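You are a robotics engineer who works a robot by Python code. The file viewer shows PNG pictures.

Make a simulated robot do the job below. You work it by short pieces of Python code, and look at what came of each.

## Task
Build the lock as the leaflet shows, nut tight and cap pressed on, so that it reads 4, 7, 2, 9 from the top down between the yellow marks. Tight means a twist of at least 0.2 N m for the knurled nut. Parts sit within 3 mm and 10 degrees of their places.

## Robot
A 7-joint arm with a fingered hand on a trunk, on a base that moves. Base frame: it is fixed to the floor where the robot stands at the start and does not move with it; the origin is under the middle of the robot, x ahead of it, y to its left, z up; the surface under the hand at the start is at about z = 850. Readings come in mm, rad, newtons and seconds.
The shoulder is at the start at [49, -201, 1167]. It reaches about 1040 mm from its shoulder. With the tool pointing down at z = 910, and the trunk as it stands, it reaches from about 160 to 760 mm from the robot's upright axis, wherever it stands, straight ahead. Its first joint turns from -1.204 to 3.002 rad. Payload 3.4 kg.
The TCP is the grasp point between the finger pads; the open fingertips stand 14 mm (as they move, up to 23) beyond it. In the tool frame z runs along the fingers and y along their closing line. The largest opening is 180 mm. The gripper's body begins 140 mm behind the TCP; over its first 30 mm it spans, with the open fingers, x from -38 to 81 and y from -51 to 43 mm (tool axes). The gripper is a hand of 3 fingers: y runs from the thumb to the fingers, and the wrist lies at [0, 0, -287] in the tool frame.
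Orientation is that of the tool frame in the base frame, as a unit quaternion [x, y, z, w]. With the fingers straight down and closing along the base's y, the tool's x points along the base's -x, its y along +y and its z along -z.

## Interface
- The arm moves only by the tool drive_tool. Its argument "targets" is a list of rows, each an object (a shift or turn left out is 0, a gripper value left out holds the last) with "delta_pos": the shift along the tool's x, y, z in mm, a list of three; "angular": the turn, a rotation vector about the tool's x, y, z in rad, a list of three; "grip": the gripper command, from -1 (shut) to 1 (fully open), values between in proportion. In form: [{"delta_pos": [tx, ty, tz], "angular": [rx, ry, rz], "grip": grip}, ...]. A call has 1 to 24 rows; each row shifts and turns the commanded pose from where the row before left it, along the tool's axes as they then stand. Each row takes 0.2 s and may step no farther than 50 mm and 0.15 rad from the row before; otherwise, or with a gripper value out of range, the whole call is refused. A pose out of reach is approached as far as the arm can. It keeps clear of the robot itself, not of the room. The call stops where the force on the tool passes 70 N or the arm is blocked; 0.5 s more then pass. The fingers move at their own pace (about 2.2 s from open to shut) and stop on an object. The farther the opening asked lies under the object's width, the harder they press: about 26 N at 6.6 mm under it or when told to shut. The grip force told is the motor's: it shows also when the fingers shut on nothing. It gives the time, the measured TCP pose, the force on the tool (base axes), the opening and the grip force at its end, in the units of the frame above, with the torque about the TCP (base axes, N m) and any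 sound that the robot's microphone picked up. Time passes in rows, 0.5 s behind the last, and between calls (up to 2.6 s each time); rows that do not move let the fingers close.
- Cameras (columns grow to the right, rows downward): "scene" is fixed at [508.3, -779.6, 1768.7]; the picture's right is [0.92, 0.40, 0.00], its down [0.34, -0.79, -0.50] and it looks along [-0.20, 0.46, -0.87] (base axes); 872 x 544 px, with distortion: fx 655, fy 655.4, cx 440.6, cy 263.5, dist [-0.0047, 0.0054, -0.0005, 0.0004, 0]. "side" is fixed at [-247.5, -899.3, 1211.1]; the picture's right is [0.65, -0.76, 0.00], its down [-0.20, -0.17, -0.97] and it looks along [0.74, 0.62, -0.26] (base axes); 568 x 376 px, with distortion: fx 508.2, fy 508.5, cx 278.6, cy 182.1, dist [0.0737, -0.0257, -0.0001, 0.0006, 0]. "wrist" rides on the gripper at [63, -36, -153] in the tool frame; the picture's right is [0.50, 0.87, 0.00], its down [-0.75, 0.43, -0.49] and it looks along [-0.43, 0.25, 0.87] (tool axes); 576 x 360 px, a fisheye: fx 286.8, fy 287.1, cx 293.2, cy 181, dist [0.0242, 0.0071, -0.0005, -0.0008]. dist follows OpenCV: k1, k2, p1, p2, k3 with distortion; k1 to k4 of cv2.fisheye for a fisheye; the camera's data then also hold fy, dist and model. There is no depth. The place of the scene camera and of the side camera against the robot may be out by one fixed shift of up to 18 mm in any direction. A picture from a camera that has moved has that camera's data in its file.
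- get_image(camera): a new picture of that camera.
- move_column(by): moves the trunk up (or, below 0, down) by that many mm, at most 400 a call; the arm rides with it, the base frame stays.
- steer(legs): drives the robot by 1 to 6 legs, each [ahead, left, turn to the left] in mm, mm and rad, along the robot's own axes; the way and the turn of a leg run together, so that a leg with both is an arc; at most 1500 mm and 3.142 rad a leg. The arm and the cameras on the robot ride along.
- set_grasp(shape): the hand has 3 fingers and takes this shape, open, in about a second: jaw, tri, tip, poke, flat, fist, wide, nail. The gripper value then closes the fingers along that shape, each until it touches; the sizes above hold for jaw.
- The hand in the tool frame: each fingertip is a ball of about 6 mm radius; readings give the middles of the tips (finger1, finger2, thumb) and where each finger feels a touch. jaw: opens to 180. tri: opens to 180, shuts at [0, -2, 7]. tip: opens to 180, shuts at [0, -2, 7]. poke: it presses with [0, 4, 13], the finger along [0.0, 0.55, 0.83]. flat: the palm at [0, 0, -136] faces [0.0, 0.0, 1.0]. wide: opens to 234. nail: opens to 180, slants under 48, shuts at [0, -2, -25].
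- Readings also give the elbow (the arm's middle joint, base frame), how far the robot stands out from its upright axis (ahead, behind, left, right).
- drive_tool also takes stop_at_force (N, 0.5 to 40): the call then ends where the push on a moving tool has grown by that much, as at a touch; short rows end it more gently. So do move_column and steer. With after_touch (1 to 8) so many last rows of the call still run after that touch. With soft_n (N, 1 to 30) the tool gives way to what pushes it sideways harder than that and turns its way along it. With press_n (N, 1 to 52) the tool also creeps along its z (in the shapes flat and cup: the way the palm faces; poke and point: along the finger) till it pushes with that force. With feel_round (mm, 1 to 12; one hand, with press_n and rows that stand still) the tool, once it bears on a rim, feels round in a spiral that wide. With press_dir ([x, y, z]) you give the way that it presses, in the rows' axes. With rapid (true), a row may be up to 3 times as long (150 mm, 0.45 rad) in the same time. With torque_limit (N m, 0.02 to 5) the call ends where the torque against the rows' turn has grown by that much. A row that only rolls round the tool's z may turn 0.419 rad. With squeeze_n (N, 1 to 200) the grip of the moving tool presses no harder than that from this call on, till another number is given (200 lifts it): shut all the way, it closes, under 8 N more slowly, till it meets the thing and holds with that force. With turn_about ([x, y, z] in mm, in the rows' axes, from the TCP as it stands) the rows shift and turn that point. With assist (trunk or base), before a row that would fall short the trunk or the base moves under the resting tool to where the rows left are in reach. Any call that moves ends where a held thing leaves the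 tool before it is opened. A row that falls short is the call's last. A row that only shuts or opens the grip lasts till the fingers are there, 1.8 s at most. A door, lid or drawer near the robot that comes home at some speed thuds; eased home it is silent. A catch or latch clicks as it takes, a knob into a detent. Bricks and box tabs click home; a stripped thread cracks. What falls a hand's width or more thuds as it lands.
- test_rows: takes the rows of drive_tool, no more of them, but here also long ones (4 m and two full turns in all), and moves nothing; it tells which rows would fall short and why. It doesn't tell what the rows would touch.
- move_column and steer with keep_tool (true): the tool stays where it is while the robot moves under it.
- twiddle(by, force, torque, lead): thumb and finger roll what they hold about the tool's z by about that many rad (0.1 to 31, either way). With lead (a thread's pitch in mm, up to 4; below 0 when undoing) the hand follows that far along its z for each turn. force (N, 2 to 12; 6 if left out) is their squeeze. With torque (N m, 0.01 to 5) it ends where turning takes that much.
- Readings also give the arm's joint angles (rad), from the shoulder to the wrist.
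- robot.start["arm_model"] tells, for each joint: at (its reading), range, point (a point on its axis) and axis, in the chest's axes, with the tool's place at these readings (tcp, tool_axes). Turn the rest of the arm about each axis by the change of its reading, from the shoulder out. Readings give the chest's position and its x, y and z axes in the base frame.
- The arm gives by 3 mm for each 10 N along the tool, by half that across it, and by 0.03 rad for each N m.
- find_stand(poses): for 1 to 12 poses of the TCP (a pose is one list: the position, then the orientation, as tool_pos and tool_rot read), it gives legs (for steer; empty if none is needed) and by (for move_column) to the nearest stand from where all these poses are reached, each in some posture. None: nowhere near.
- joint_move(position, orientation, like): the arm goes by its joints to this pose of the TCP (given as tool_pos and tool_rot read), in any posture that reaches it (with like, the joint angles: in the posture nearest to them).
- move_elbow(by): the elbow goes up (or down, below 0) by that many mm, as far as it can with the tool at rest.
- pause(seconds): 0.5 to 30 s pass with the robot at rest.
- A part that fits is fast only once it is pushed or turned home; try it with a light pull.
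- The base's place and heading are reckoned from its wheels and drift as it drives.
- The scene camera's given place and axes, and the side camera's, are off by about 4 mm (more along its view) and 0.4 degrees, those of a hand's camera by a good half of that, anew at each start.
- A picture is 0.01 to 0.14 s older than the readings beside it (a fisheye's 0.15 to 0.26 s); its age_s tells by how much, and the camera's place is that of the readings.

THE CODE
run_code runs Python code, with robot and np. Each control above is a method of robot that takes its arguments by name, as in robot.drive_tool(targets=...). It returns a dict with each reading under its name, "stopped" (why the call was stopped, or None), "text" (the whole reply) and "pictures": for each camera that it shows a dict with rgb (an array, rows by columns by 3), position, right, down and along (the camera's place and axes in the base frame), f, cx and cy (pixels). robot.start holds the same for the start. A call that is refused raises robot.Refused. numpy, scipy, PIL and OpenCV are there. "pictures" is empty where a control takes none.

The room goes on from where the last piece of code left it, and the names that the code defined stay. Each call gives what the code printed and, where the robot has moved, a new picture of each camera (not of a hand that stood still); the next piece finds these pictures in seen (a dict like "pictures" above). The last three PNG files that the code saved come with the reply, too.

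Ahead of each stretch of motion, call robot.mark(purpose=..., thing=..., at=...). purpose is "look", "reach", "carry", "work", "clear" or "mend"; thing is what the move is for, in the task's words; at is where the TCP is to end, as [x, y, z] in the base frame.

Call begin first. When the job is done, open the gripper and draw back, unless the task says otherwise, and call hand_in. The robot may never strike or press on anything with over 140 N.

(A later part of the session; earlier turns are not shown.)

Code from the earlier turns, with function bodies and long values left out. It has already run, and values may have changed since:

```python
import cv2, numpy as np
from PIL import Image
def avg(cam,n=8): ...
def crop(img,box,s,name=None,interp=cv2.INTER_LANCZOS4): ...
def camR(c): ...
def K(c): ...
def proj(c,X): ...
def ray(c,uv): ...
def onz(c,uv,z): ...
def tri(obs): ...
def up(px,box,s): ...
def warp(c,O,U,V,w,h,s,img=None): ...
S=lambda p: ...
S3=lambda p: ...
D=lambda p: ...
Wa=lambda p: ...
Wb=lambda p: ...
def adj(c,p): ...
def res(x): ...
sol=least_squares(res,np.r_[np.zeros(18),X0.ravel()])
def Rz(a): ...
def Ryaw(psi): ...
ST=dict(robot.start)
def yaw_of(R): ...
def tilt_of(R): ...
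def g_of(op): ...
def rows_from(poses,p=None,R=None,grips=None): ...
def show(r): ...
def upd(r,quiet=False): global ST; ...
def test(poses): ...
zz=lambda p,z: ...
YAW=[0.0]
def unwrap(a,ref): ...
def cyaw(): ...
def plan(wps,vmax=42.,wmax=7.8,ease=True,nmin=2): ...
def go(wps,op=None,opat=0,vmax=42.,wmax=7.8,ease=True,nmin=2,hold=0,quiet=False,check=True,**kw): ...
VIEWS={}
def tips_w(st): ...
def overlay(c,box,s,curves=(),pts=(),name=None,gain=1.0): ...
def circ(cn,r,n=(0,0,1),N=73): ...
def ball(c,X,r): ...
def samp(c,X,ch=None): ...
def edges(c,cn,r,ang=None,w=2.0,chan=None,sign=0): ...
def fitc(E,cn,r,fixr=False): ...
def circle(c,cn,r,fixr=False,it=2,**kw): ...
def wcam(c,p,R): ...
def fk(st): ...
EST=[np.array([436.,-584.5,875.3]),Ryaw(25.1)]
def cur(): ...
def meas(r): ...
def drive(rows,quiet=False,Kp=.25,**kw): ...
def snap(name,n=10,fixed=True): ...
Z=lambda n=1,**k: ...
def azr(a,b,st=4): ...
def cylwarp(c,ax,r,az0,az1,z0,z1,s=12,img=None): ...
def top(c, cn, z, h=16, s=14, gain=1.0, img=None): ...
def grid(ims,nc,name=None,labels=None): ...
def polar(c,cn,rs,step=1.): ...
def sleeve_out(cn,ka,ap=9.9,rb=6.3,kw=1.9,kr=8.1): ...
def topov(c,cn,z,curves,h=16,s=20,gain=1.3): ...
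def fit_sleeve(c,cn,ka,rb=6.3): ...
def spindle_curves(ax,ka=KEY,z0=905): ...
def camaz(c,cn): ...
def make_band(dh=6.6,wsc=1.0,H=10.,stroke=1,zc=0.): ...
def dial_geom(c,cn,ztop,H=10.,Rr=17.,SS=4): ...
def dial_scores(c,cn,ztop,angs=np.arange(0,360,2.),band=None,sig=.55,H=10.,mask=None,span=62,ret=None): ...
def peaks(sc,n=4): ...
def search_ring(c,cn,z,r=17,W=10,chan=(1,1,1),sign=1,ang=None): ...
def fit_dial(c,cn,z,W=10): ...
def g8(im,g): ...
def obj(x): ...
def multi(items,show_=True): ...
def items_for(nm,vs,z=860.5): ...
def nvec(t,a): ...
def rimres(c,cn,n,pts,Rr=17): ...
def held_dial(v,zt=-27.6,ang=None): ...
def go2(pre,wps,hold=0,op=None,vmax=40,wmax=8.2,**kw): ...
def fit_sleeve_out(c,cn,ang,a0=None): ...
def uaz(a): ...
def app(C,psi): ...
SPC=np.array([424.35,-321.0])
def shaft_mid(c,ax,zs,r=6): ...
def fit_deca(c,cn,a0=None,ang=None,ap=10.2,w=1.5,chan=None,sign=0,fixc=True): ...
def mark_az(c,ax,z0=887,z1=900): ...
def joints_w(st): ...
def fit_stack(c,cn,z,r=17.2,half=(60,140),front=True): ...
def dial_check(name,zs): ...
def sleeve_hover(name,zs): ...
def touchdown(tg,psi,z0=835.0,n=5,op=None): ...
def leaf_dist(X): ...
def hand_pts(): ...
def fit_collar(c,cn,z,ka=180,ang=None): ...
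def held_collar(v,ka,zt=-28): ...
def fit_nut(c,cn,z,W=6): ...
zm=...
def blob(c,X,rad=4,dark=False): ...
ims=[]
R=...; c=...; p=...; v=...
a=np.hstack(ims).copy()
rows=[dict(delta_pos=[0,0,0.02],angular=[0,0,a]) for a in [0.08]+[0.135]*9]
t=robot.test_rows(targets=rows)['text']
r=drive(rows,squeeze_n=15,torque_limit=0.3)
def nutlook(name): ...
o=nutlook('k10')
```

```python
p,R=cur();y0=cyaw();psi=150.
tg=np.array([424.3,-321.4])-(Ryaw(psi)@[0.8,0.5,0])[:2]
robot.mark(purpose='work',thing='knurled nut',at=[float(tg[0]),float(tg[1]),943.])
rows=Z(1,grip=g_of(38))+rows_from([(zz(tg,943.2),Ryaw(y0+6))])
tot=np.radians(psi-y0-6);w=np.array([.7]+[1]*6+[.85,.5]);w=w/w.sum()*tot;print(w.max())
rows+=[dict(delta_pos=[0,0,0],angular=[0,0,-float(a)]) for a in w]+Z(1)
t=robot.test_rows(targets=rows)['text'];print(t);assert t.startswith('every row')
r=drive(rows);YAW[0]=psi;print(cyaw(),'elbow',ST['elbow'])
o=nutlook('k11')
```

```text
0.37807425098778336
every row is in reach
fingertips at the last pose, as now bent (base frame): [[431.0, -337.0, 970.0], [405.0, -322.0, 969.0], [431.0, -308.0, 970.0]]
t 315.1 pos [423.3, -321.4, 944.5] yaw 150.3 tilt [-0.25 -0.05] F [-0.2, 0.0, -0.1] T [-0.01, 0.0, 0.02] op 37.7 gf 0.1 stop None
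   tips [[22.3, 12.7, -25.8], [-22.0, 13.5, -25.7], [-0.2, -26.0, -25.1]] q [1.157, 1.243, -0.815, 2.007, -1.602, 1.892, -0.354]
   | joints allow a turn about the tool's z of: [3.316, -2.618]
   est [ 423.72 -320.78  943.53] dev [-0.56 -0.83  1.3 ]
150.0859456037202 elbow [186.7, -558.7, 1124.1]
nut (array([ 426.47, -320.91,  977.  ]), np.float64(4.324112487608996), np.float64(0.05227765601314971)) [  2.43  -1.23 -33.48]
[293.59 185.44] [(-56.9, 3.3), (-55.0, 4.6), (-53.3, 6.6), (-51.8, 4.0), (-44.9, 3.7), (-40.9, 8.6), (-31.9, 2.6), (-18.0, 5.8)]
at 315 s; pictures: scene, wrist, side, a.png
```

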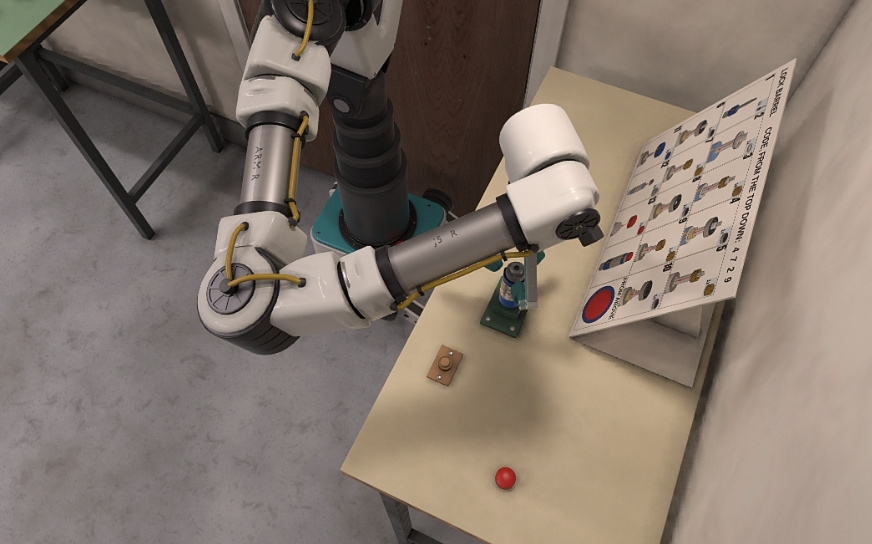

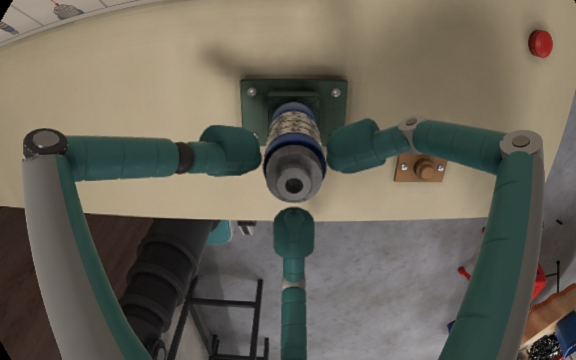

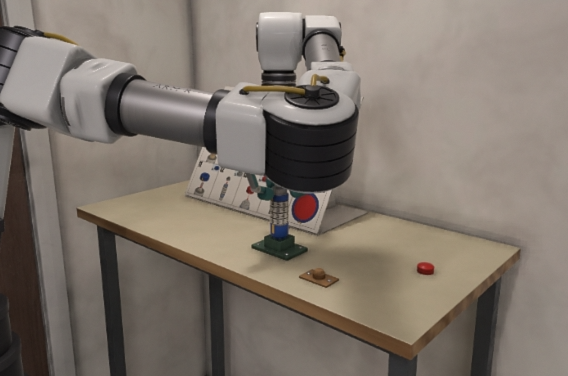

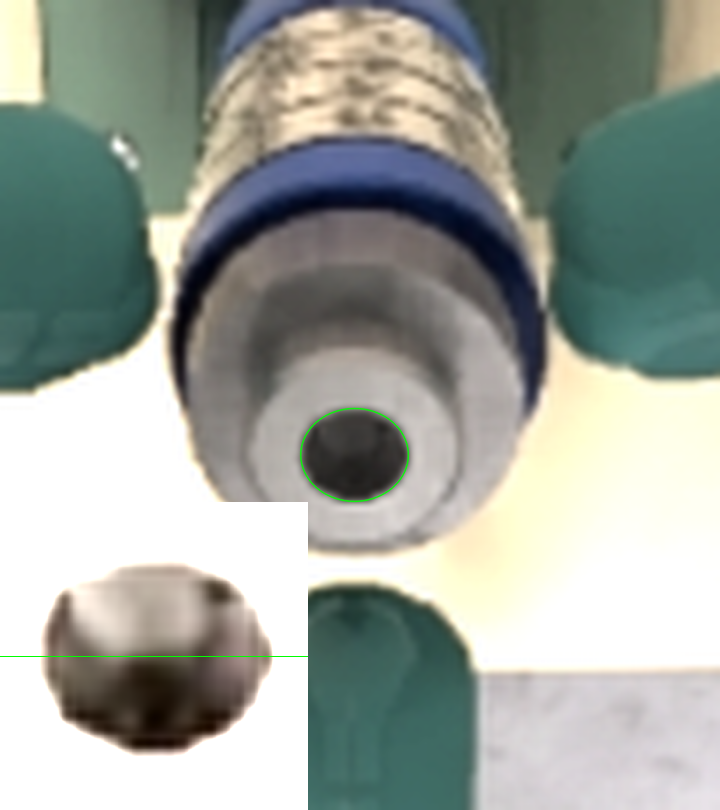

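```python
p,R=cur()
q=p+R@np.array([1.2,-1.4,1.3])
robot.mark(purpose='work',thing='knurled nut',at=[float(x) for x in q])
rows=rows_from([(q,R)])+Z(1)+Z(1,grip=-1)
rows+=[dict(delta_pos=[0,0,0.0],angular=[0,0,a]) for a in [0.06]+[0.12]*20]
t=robot.test_rows(targets=rows)['text'];assert t.startswith('every row')
r=drive(rows,squeeze_n=15,torque_limit=0.3)
EST[0],EST[1]=meas(r);YAW[0]=80;print(cyaw())
o=nutlook('k12')
```

```text
t 321.0 pos [425.6, -320.4, 941.4] yaw 54.3 tilt [-0.26 -0.  ] F [-1.1, -3.0, -0.3] T [0.06, 0.05, 0.34] op 23.6 gf 14.4 stop stopped in row 19: the torque grew by the amount asked; the commanded pose is now the measured one
   tips [[15.8, 7.8, -26.4], [-14.8, 9.2, -26.1], [0.1, -17.5, -26.4]] q [1.157, 1.237, -0.82, 2.0, -1.604, 1.89, 1.321]
   | touch: [[12.1, 8.6, -22.8], [-12.7, 7.2, -22.9], [0.7, -13.5, -25.4]]
   | joints allow a turn about the tool's z of: [1.571, -4.189]
   | stopped in row 19: the torque grew by the amount asked; the commanded pose is now the measured one
   est [ 425.6 -320.4  941.4] dev [ 0.15 -0.24 -0.82]
54.25753211874735
nut (array([ 424.92, -321.29,  977.  ]), np.float64(4.323043314063837), np.float64(0.09904804955423074)) [  1.21   0.15 -35.6 ]
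[294.82 190.82] [(-62.5, 14.5), (-61.1, 15.6), (-56.0, 7.0), (-46.5, 3.9), (-42.1, 3.9), (-18.2, 4.9)]
at 321 s; pictures: scene, wrist, side, a.png
```

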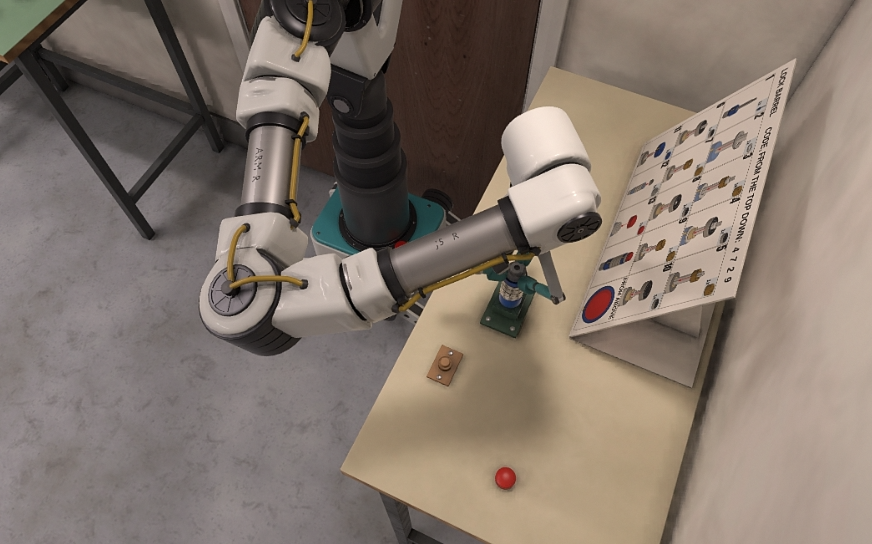

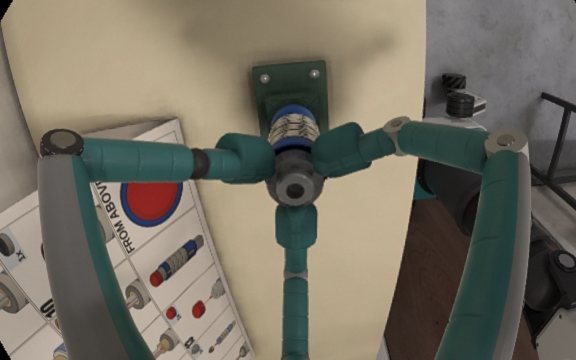

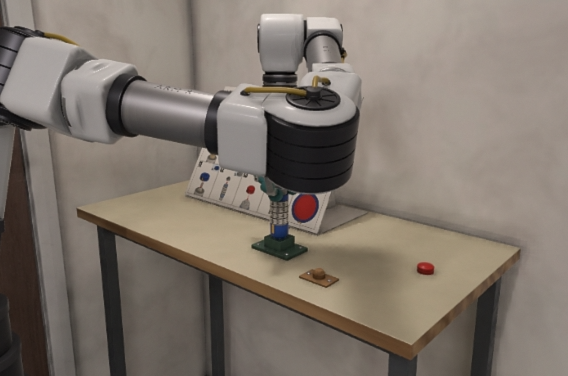

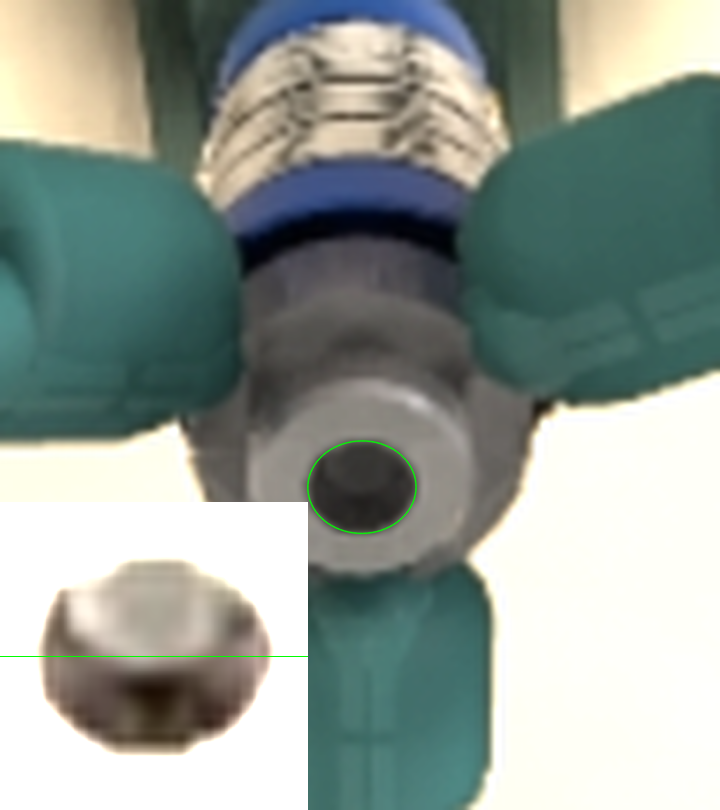

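```python
ims=[]
dd=adj(avg('side',16),sol.x[6:12]);ss=adj(avg('scene',10),sol.x[:6])
CP=np.array([513.,-567.])
for cc,hw in ((dd,16),(ss,20),(VIEWS['b2']['w'],40),(VIEWS['a3']['w'],40),(VIEWS['d2']['w'],40),(VIEWS['j1']['w'],28)):
    u=proj(cc,zz(CP,856)[None])[0].astype(int);pad=np.pad(g8(cc['rgb'],1.4),((60,60),(60,60),(0,0)))
    im=overlay(cc,(u[0]-hw,u[1]-hw,u[0]+hw,u[1]+hw),400/(2*hw),[circ(zz(CP,850),14),circ(zz(CP,860),14)],gain=1.4)
    can=np.zeros((400,400,3),np.uint8);can[:im.shape[0],:im.shape[1]]=im[:400,:400];ims.append(can)
Image.fromarray(np.vstack([np.hstack(ims[:3]),np.hstack(ims[3:])])).save('a.png')
```

```text
at 321 s; pictures: a.png
```

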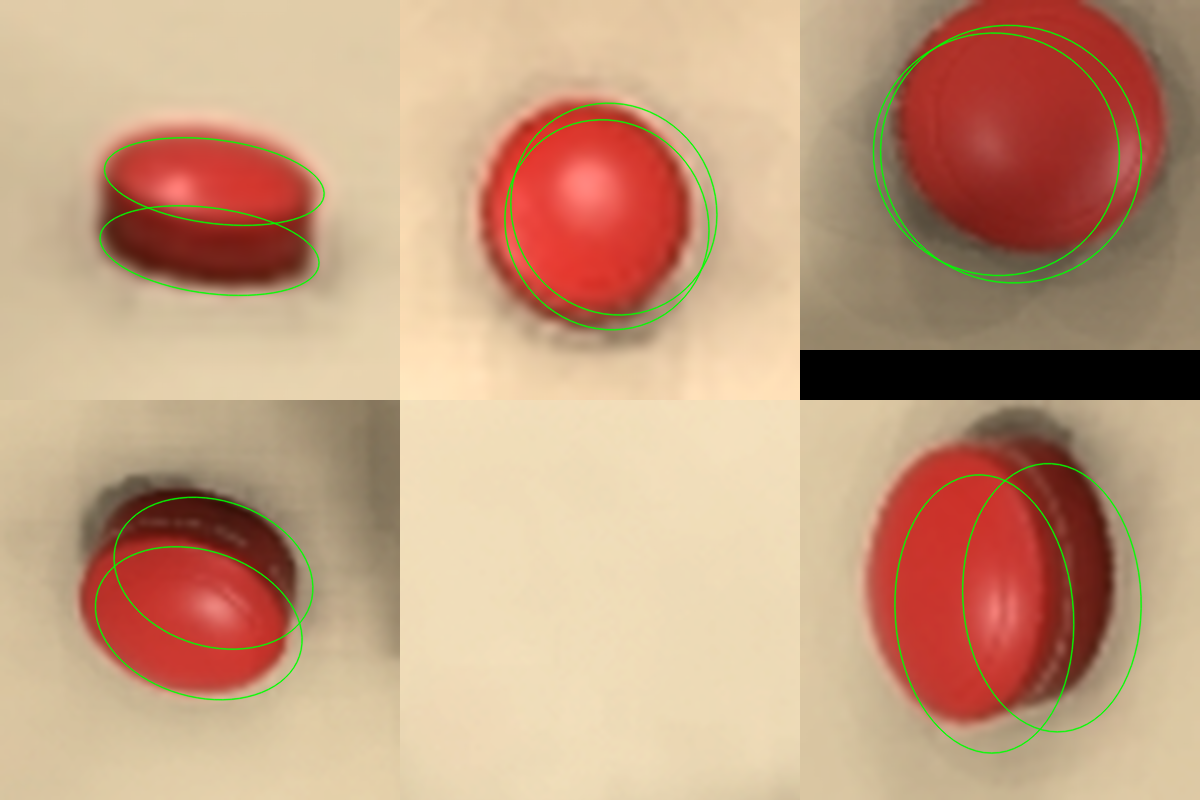

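```python
p,R=cur()
robot.mark(purpose='clear',thing='knurled nut',at=[float(p[0]),float(p[1]),972.])
drive(Z(1,grip=g_of(41)),quiet=True)
print(ST['opening'],ST['tool_pos'],ST['wrist_force'],ST['torque'],[l for l in ST['text'].split('\n') if 'sound' in l])
p,R=cur();psi=55
tg=np.array([515.,-569.])
pre=[(np.r_[p[:2],z],R) for z in (p[2]+7,p[2]+18,p[2]+30)]
robot.mark(purpose='reach',thing='red cap',at=[float(tg[0]),float(tg[1]),868.])
r=go2(pre,[([p[0]+12,p[1]-48,980],psi),([tg[0]-12,tg[1]+34,912],psi),(zz(tg,868),psi)],hold=2)
print('elbow',ST['elbow'])
v=snap('l1',20);c=v['w']
def fit_cap(c,cn,z,ang=None,w=3):
    cz=camaz(c,zz(cn,z));ang=np.arange(95,266,4) if ang is None else ang
    return circle(c,zz(cn,z),14.2,ang=cz+ang,chan=[-.3,1,0],sign=1,w=w,it=4)
o=fit_cap(c,tg,859.5,w=4);print(o)
overlay(c,(250,115,340,205),8,[circ(o[0],o[1]),circ(zz(o[0],850),o[1])],name='a.png',gain=1.5)
crop(g8(avg('side',24)['rgb'],1.3),(255,170,305,250),13,'b.png');
```

```text
40.9 [425.5, -320.4, 941.4] [0.3, 0.2, -0.1] [-0.03, -0.01, 0.0] []
t 325.3 pos [515.0, -570.7, 869.9] yaw 54.8 tilt [ 0.05 -0.1 ] F [-0.6, -0.3, 0.2] T [0.01, 0.0, 0.0] op 40.6 gf 0.0 stop None
   tips [[23.6, 12.6, -25.2], [-23.3, 14.0, -24.7], [-0.3, -27.3, -25.2]] q [1.11, 1.332, -0.873, 1.304, -1.74, 1.684, 0.532]
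   | mean force: [-0.05, -0.24, -0.32]
   | joints allow a turn about the tool's z of: [2.443, -3.491]
   est [ 515.   -569.42  868.48] dev [-0.  -1.7  1.9]
elbow [156.7, -569.2, 1125.5]
(array([ 513.38, -569.59,  859.5 ]), np.float64(13.776764304209173), np.float64(0.09524995511379153))
at 325 s; pictures: scene, wrist, side, a.png, b.png
```

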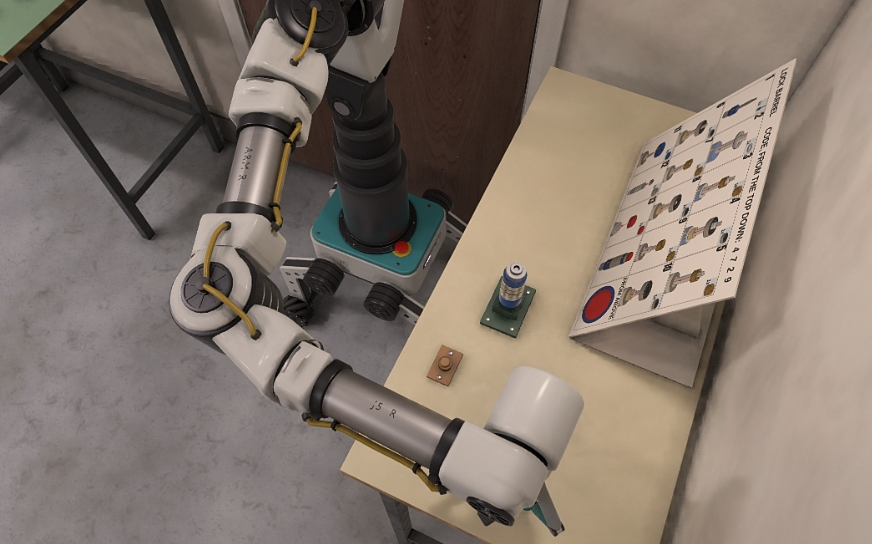

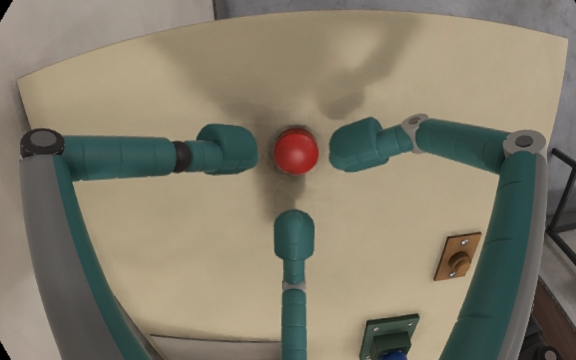

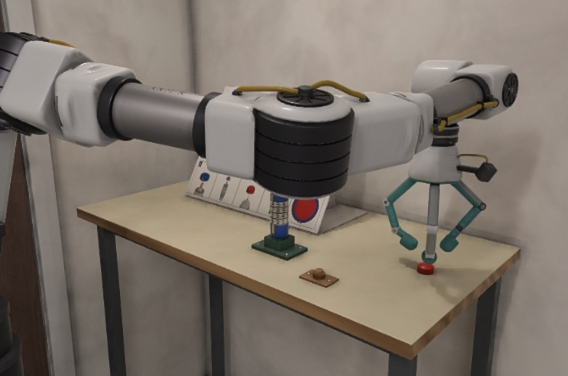

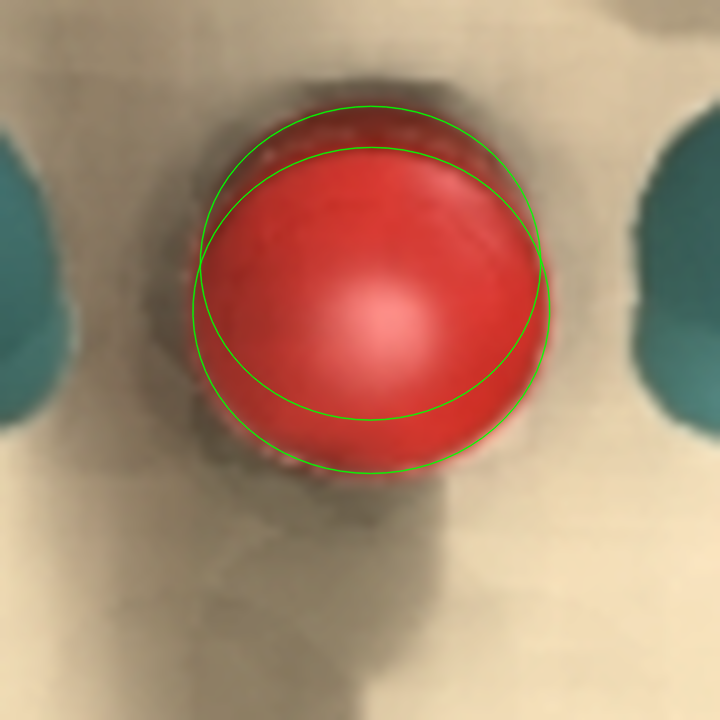

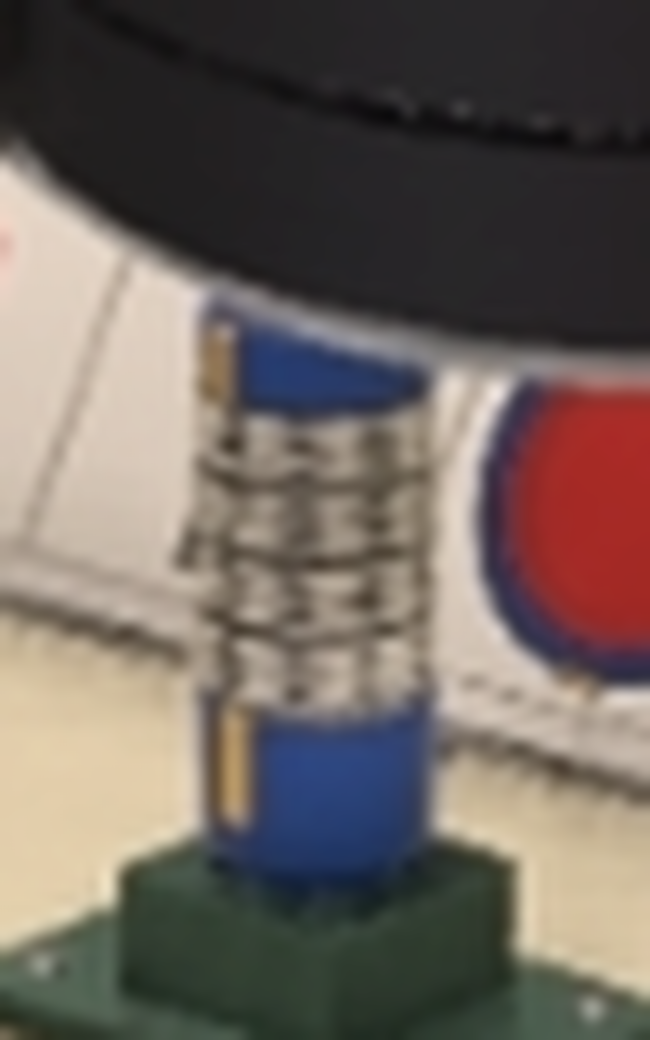

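```python
def unwrap_stack(c,ax0,ax1,az0,az1,z0=884,z1=960,s=10,r=17.2,img=None):
    a=np.radians(np.arange(az0,az1,np.degrees(1/(s*r))));z=np.arange(z1,z0,-1/s);A,Zz=np.meshgrid(a,z)
    t=(Zz-880)/(959.4-880)
    X=np.stack([ax0[0]+t*(ax1[0]-ax0[0])+r*np.cos(A),ax0[1]+t*(ax1[1]-ax0[1])+r*np.sin(A),Zz],-1)
    q=proj(c,X.reshape(-1,3)).astype(np.float32)
    im=cv2.remap(c['rgb'] if img is None else img,q[:,0].reshape(A.shape),q[:,1].reshape(A.shape),cv2.INTER_LANCZOS4)
    return im,np.degrees(a),z
ims=[]
for nm in ('k7','k10'):
    v=VIEWS[nm];c=v['w'];p,R=v['est'];cz=camaz(c,p)
    b0=circle(c,zz(SPC,880),17.15,ang=cz+np.r_[np.arange(-55,56,3)],chan=[0,0,1],sign=-1,w=4,it=3,fixr=True)
    o=fit_nut(c,p[:2],977.2,W=5)
    b1=circle(c,zz(o[0],949.2),17.15,ang=cz+np.r_[np.arange(-48,-14,2),np.arange(14,49,2)]+(0 if nm=='k10' else 0),chan=[1,0,0],sign=1,w=2,it=3,fixr=True)
    print(nm,cz,b0,b1,o)
    ax1=b0[0]+(b1[0]-b0[0])*(79.4/69.2)
    im,a,z=unwrap_stack(c,b0[0],ax1,130,230)
    y=im.astype(float)@[1,0,-1]
    for lo,hi in ((890,902),(951,958)):
        pr=y[(z>lo)&(z<hi)].mean(0);m=(pr>(pr.max()+np.median(pr))/2)&(abs(a-175)<25);print('  mark',lo,a[m].mean())
    im=g8(im,1.6).copy()
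    for k in (168,178,188): x=int(np.argmin(abs(a-k)));im[:,x]=[0,255,0]
    ims.append(im)
Image.fromarray(np.hstack(ims)).save('a.png')
ims=[]
for nm in ('k1','k4','k9','k12','l1'):
    c=VIEWS[nm]['d'];ims.append(crop(g8(c['rgb'],1.3),(266,186,294,242),11))
Image.fromarray(np.hstack(ims)).save('b.png')
```

```text
k7 197.35279101914293 (array([ 423.3 , -320.78,  880.  ]), 17.15, np.float64(0.05584773412299171)) (array([ 422.53, -320.92,  949.2 ]), 17.15, np.float64(0.053342169437172515)) (array([ 423.76, -320.59,  977.2 ]), np.float64(4.398800242171839), np.float64(0.0718008220044708))
  mark 890 177.63544459517792
  mark 951 171.3062596489655
k10 179.14965767583013 (array([ 424.03, -320.85,  880.  ]), 17.15, np.float64(0.05551218537021185)) (array([ 423.32, -321.42,  949.2 ]), 17.15, np.float64(0.05688158553174816)) (array([ 423.83, -321.36,  977.2 ]), np.float64(4.324284924075115), np.float64(0.05278312298073784))
  mark 890 176.46954210508613
  mark 951 169.64068466312008
at 325 s; pictures: a.png, b.png
```

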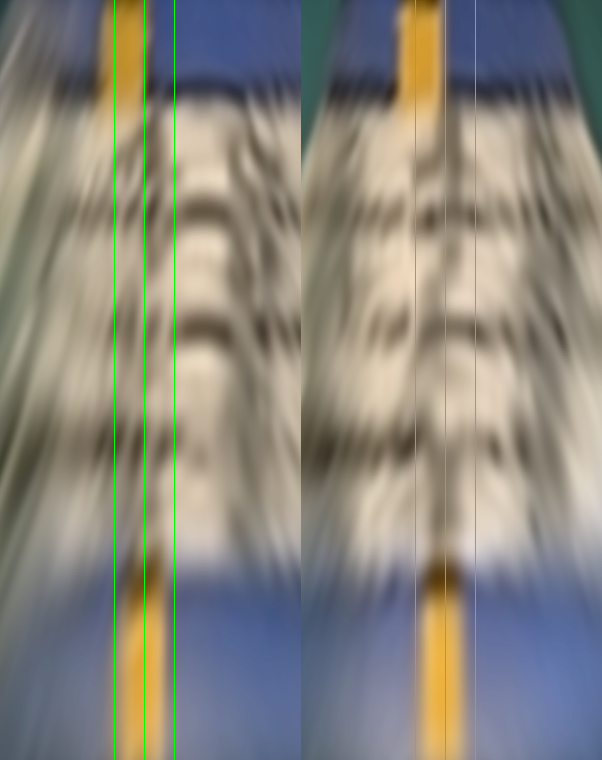

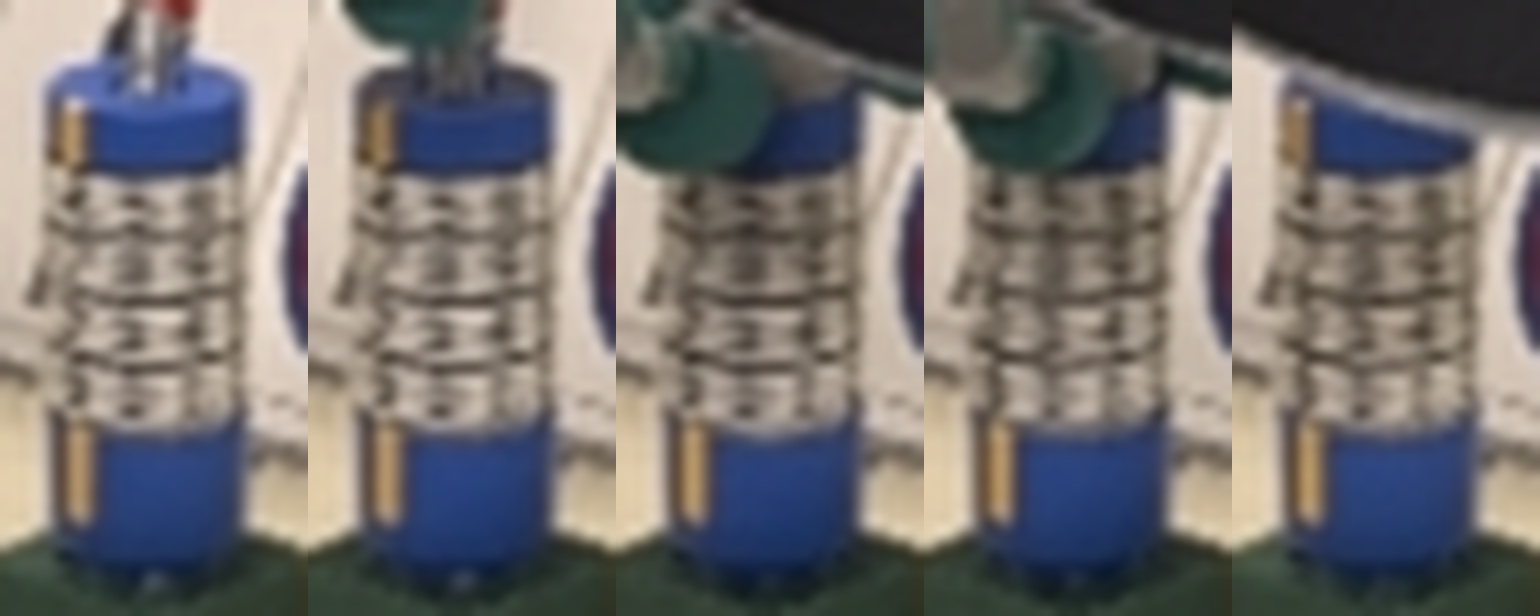

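```python
tg=o[0][:2].copy() if abs(o[0][0]-513)<5 else np.array([513.4,-569.6])
robot.mark(purpose='reach',thing='red cap',at=[float(tg[0]),float(tg[1]),832.])
r=touchdown(tg,55,834)
v=snap('l2',16);c=v['w'];p,R=v['est']
o=fit_cap(c,tg,859.5,w=4);print(o,'off',o[0][:2]-p[:2],'tool',R.T@(o[0]-p))
overlay(c,(225,115,365,255),5,[circ(o[0],o[1])],name='a.png',gain=1.5)
```

```text
t 328.1 pos [512.0, -570.6, 833.0] yaw 54.8 tilt [ 0.21 -0.15] F [0.3, 0.5, 2.1] T [-0.03, 0.0, 0.01] op 41.0 gf 0.0 stop None
   tips [[23.6, 12.6, -25.2], [-23.3, 14.0, -24.7], [-0.5, -25.4, -24.9]] q [1.04, 1.335, -0.892, 1.306, -1.728, 1.593, 0.536]
   | mean force: [0.22, -0.64, 1.85]
   | touch: [-, -, [0.6, -25.9, -17.5]]
   | joints allow a turn about the tool's z of: [2.443, -3.491]
   est [ 512.  -570.6  833. ] dev [-1.27 -0.88 -1.38]
(array([ 511.96, -568.2 ,  859.5 ]), np.float64(14.180672634054705), np.float64(0.10071802142312869)) off [-0.04  2.4 ] tool [ -1.94   1.38 -26.5 ]
at 328 s; pictures: scene, wrist, side, a.png
```

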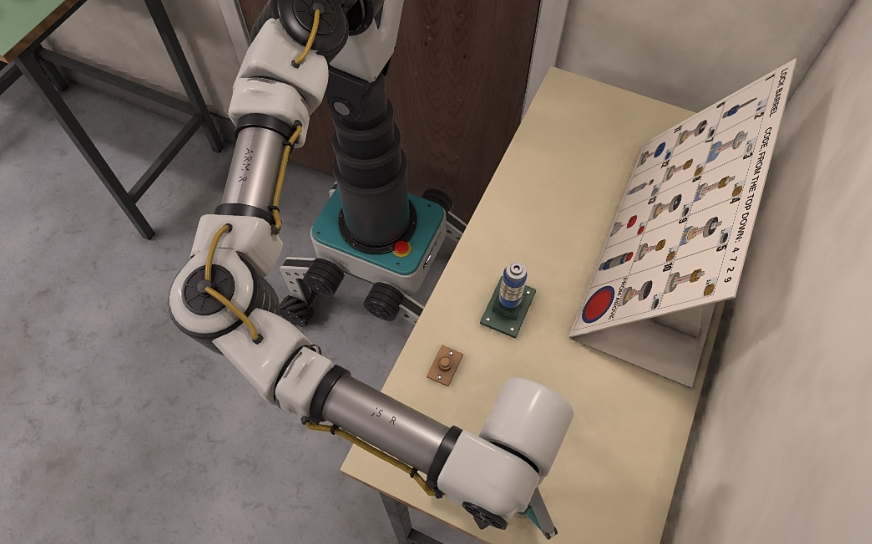

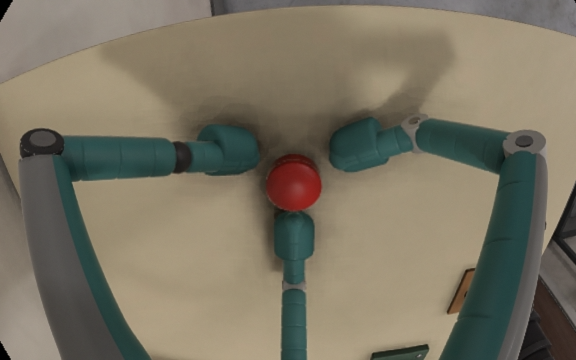

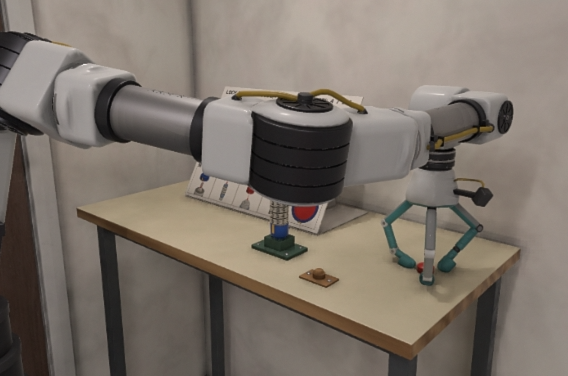

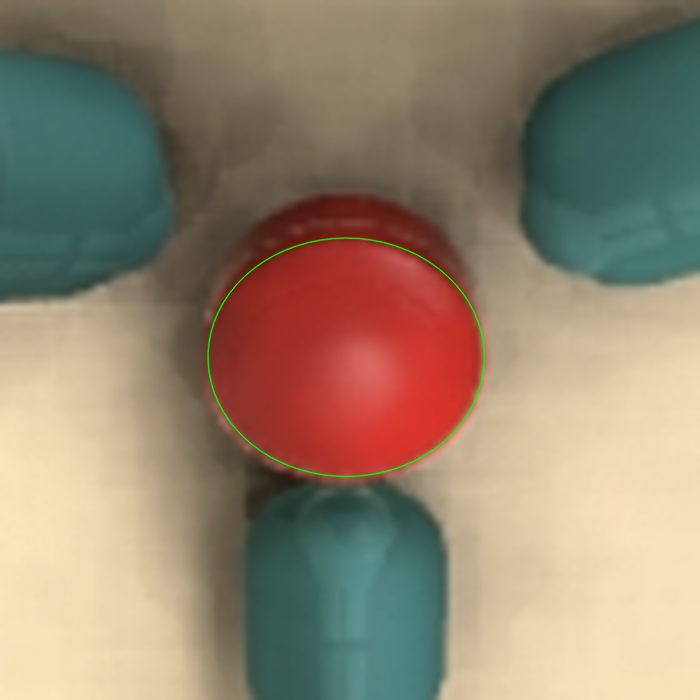

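```python
robot.mark(purpose='reach',thing='red cap',at=[float(x) for x in cur()[0]])
r=drive(Z(3,grip=-1),press_n=3,squeeze_n=6)
v=snap('l3',20);c=v['w'];p,R=v['est']
def held_cap(v,zb=-17.6):
    c=v['w'];p,R=v['est'];cn=p+R@[0.5,0.3,zb];cz=camaz(c,cn)
    t=circle(c,cn+[0,0,10.5],14.2,ang=cz+np.r_[np.arange(95,150,3),np.arange(211,266,3)],chan=[-.3,1,0],sign=1,w=3,it=4)
    b=circle(c,cn,14.2,ang=cz+np.arange(-32,33,3),chan=[1,-1,0],sign=-1,w=3,it=4,fixr=True)
    return t,b,R.T@(t[0]-p),R.T@(b[0]-p)
hc=held_cap(v);print(hc)
overlay(c,(245,135,345,235),7,[circ(hc[0][0],hc[0][1]),circ(hc[1][0],hc[1][1])],name='a.png',gain=1.5)
crop(g8(avg('side',10)['rgb'],1.3),(390,240,465,295),10,'b.png');
```

```text
t 329.7 pos [511.9, -570.3, 831.0] yaw 54.8 tilt [ 0.15 -0.05] F [-0.3, -0.3, 0.9] T [0.0, -0.02, -0.02] op 25.7 gf 6.3 stop None
   tips [[15.7, 8.8, -26.2], [-15.7, 9.0, -25.4], [-0.1, -18.0, -26.7]] q [1.04, 1.333, -0.892, 1.304, -1.728, 1.595, 0.536]
   | mean force: [0.38, -0.75, 1.81]
   | touch: [[11.2, 8.1, -25.6], [-11.7, 6.8, -24.8], [0.3, -14.0, -25.0]]
   | joints allow a turn about the tool's z of: [2.443, -3.491]
   est [ 511.9 -570.3  831. ] dev [-0.1  0.3 -2. ]
((array([ 511.02, -570.14,  859.1 ]), np.float64(14.042453523269346), np.float64(0.09418810981549797)), (array([ 511.31, -570.03,  848.6 ]), 14.2, np.float64(0.04219047638796258)), array([  0.37,   0.76, -28.1 ]), array([  0.12,   0.61, -17.6 ]))
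at 330 s; pictures: scene, wrist, side, a.png, b.png
```

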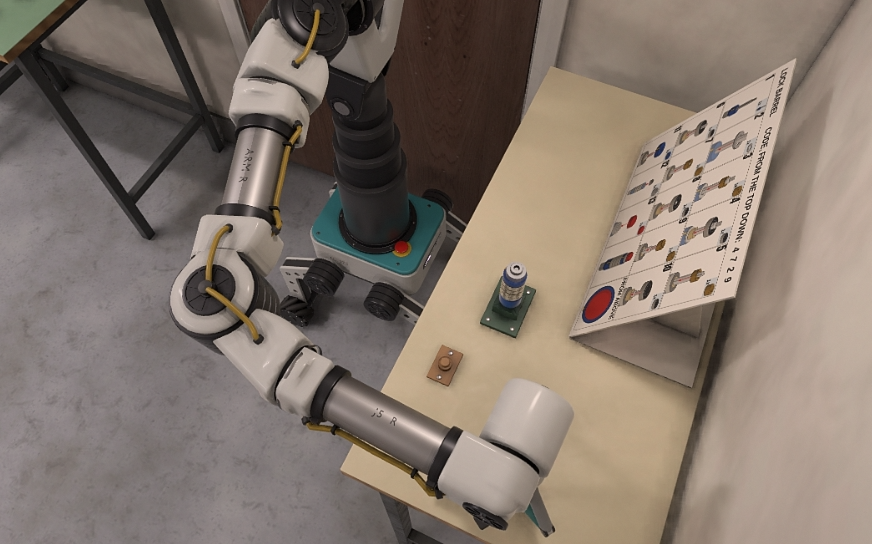

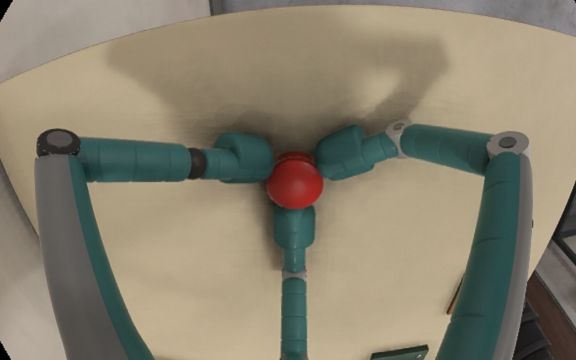

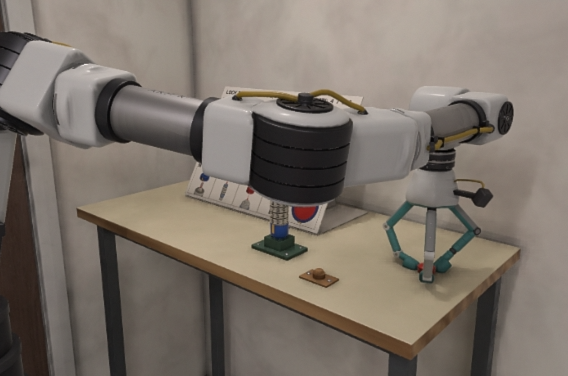

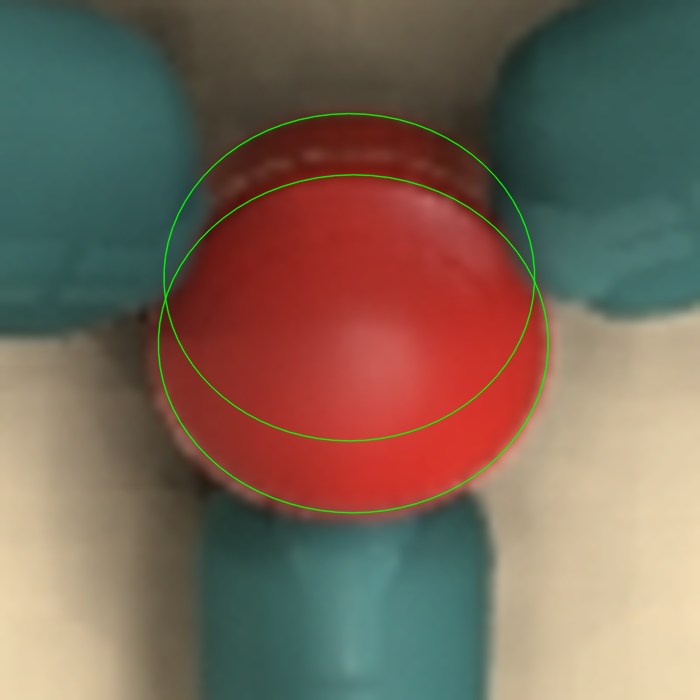

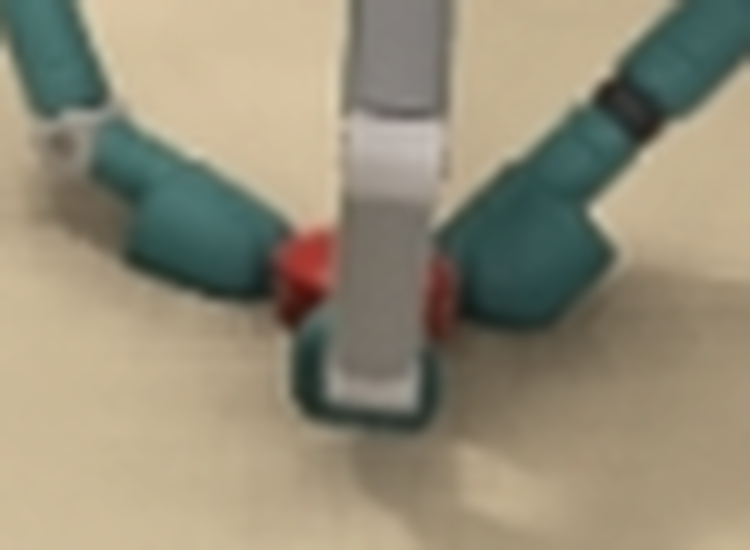

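```python
HS=np.array([0.25,0.7,-28.]);psi=-15.
p,R=cur()
tg=np.array([424.2,-321.1])-(Ryaw(psi)@HS)[:2];print(tg)
robot.mark(purpose='carry',thing='red cap',at=[float(tg[0]),float(tg[1]),953.])
pre=[(p+[0,0,dz],R) for dz in (5,13)]
r=go2(pre,[([p[0]-14,p[1]+30,890],45),([tg[0]+14,tg[1]-45,973],psi+10),(zz(tg,965.5),psi)],hold=2)
v=snap('l4',30);c=v['w'];p,R=v['est']
hc=held_cap(v);print(hc)
cz=camaz(c,hc[0][0])
col=circle(c,zz([424,-321],949.2),17.15,ang=cz+np.r_[np.arange(-48,-36,2),np.arange(-10,49,2)],chan=[1,0,0],sign=1,w=2,it=3,fixr=True)
nb=circle(c,zz([424,-321],959.4),14.3,ang=cz+np.arange(-36,37,2),chan=[1,0,0],sign=-1,w=2,it=3,fixr=True)
print('collar foot',col,'nut foot',nb,'diff',nb[0][:2]-hc[1][0][:2])
overlay(c,(255,90,335,220),9,[circ(hc[1][0],14.2),circ(nb[0],14.3),circ(zz(nb[0],971.3),14.3),circ(zz(nb[0],977.2),9.1)],name='a.png',gain=1.8)
b0=circle(c,zz(SPC,880),17.15,ang=cz+np.r_[np.arange(-55,56,3)],chan=[0,0,1],sign=-1,w=4,it=3,fixr=True)
im,a,z=unwrap_stack(c,b0[0],b0[0]+(col[0]-b0[0])*(79.4/69.2),130,240)
y=im.astype(float)@[1,0,-1]
for lo,hi in ((890,902),(951,958)):
    pr=y[(z>lo)&(z<hi)].mean(0);m=(pr>(pr.max()+np.median(pr))/2)&(abs(a-175)<25);print('  mark',lo,a[m].mean())
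Image.fromarray(g8(im,1.6)).save('b.png')
```

```text
[ 424.26 -321.84]
t 332.8 pos [425.1, -320.8, 965.2] yaw -14.7 tilt [-0.1   0.13] F [-0.1, 0.8, 0.1] T [-0.01, 0.04, -0.01] op 25.5 gf 6.1 stop None
   tips [[15.7, 8.8, -26.2], [-15.7, 9.0, -25.4], [-0.1, -18.0, -26.7]] q [1.279, 1.244, -0.867, 1.993, -1.552, 1.927, 2.536]
   | mean force: [-0.08, 0.13, -0.25]
   | touch: [[11.6, 7.6, -26.0], [-11.5, 7.0, -25.3], [0.0, -14.0, -25.5]]
   | joints allow a turn about the tool's z of: [0.349, -5.411]
   est [ 424.47 -321.58  965.42] dev [ 0.84  1.04 -0.3 ]
((array([ 424.37, -321.26,  993.53]), np.float64(14.297459028296782), np.float64(0.0533140614263754)), (array([ 424.59, -321.21,  983.03]), 14.2, np.float64(0.048612168646586795)), array([  0.2 ,   0.29, -28.1 ]), array([ -0.01,   0.39, -17.6 ]))
collar foot (array([ 421.59, -320.1 ,  949.2 ]), 17.15, np.float64(0.05930633560228493)) nut foot (array([ 422.29, -319.85,  959.4 ]), 14.3, np.float64(0.0951893493924878)) diff [-2.3   1.36]
  mark 890 176.6360996036707
  mark 951 168.47478217302836
at 333 s; pictures: scene, wrist, side, a.png, b.png
```

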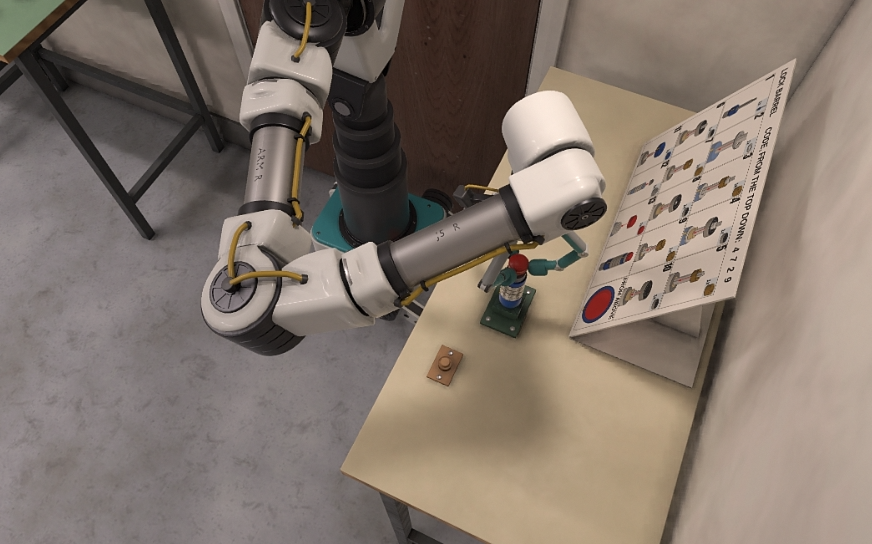

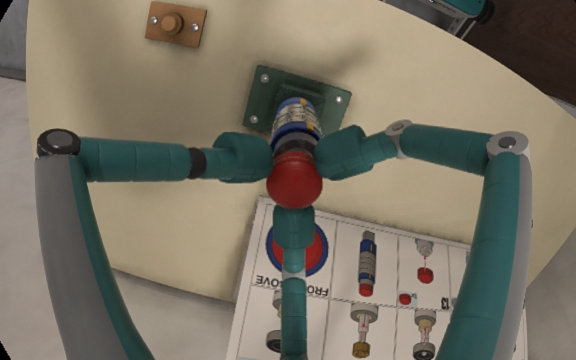

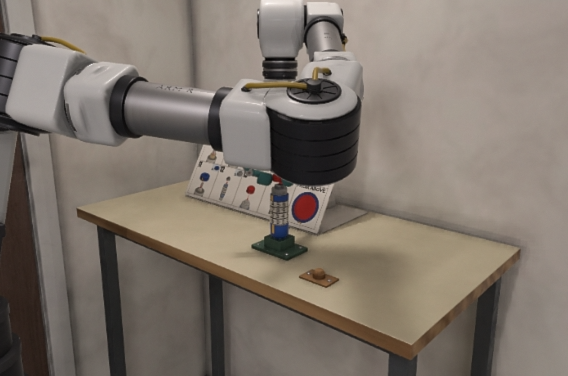

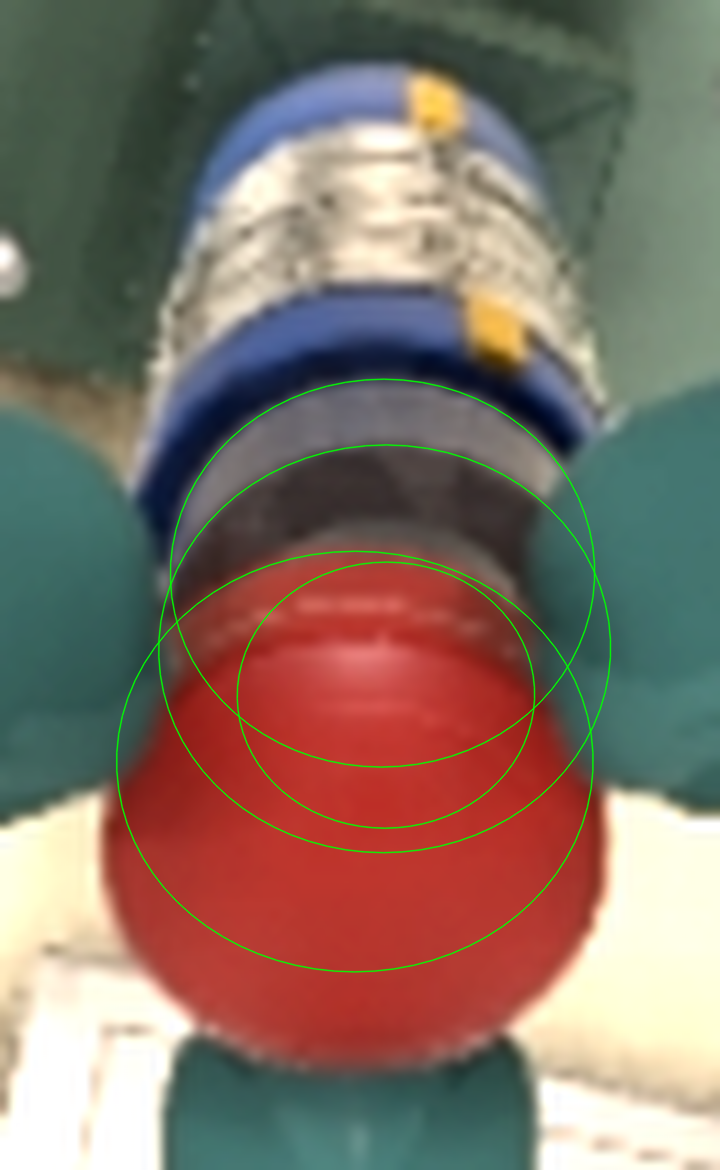

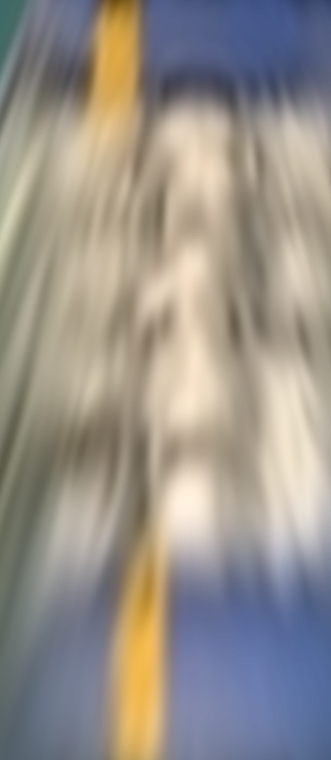

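```python
p,R=cur()
robot.mark(purpose='carry',thing='red cap',at=[float(p[0]-1.7),float(p[1]+1.4),954.])
rows=rows_from([(p+[-1.7,1.4,-0.5],R),(p+[-1.7,1.4,-1.5],R)])+Z(9)
r=drive(rows,press_n=4,squeeze_n=12)
def caplook(name):
    v=snap(name,24);c=v['w'];p,R=v['est']
    hc=held_cap(v);print('cap',hc[2],hc[3],'r',hc[0][1])
    cz=camaz(c,hc[0][0])
    nb=circle(c,zz([423,-320],959.4),14.3,ang=cz+np.arange(-36,37,2),chan=[1,0,0],sign=-1,w=2,it=3,fixr=True)
    print('nut foot',nb,'diff',nb[0][:2]-hc[1][0][:2])
    overlay(c,(255,100,335,225),9,[circ(zz(nb[0],971.3),14.3)],name='a.png',gain=1.8)
    crop(g8(avg('side',20)['rgb'],1.3),(255,165,305,250),12,'b.png')
caplook('l5')
```

```text
t 335.2 pos [423.8, -319.5, 951.8] yaw -15.2 tilt [-0.21  0.14] F [1.1, 0.0, 4.0] T [0.02, 0.0, -0.01] op 24.3 gf 12.0 stop None
   tips [[14.4, 8.5, -26.2], [-16.2, 9.0, -26.0], [-0.1, -17.6, -26.3]] q [1.25, 1.257, -0.874, 2.005, -1.564, 1.895, 2.541]
   | mean force: [0.35, -0.47, 0.82]
   | touch: [[12.7, 7.2, -25.8], [-11.8, 7.2, -25.6], [0.5, -12.7, -26.0]]
   | joints allow a turn about the tool's z of: [0.349, -5.411]
   est [ 423.8 -319.5  951.8] dev [  1.03   0.68 -12.12]
cap [  0.07   0.57 -28.1 ] [ -0.31   0.5  -17.6 ] r 14.47083342666735
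nut foot (array([ 423.51, -319.6 ,  959.4 ]), 14.3, np.float64(0.09513263920283777)) diff [-0.74 -0.48]
at 335 s; pictures: scene, wrist, side, a.png, b.png
```

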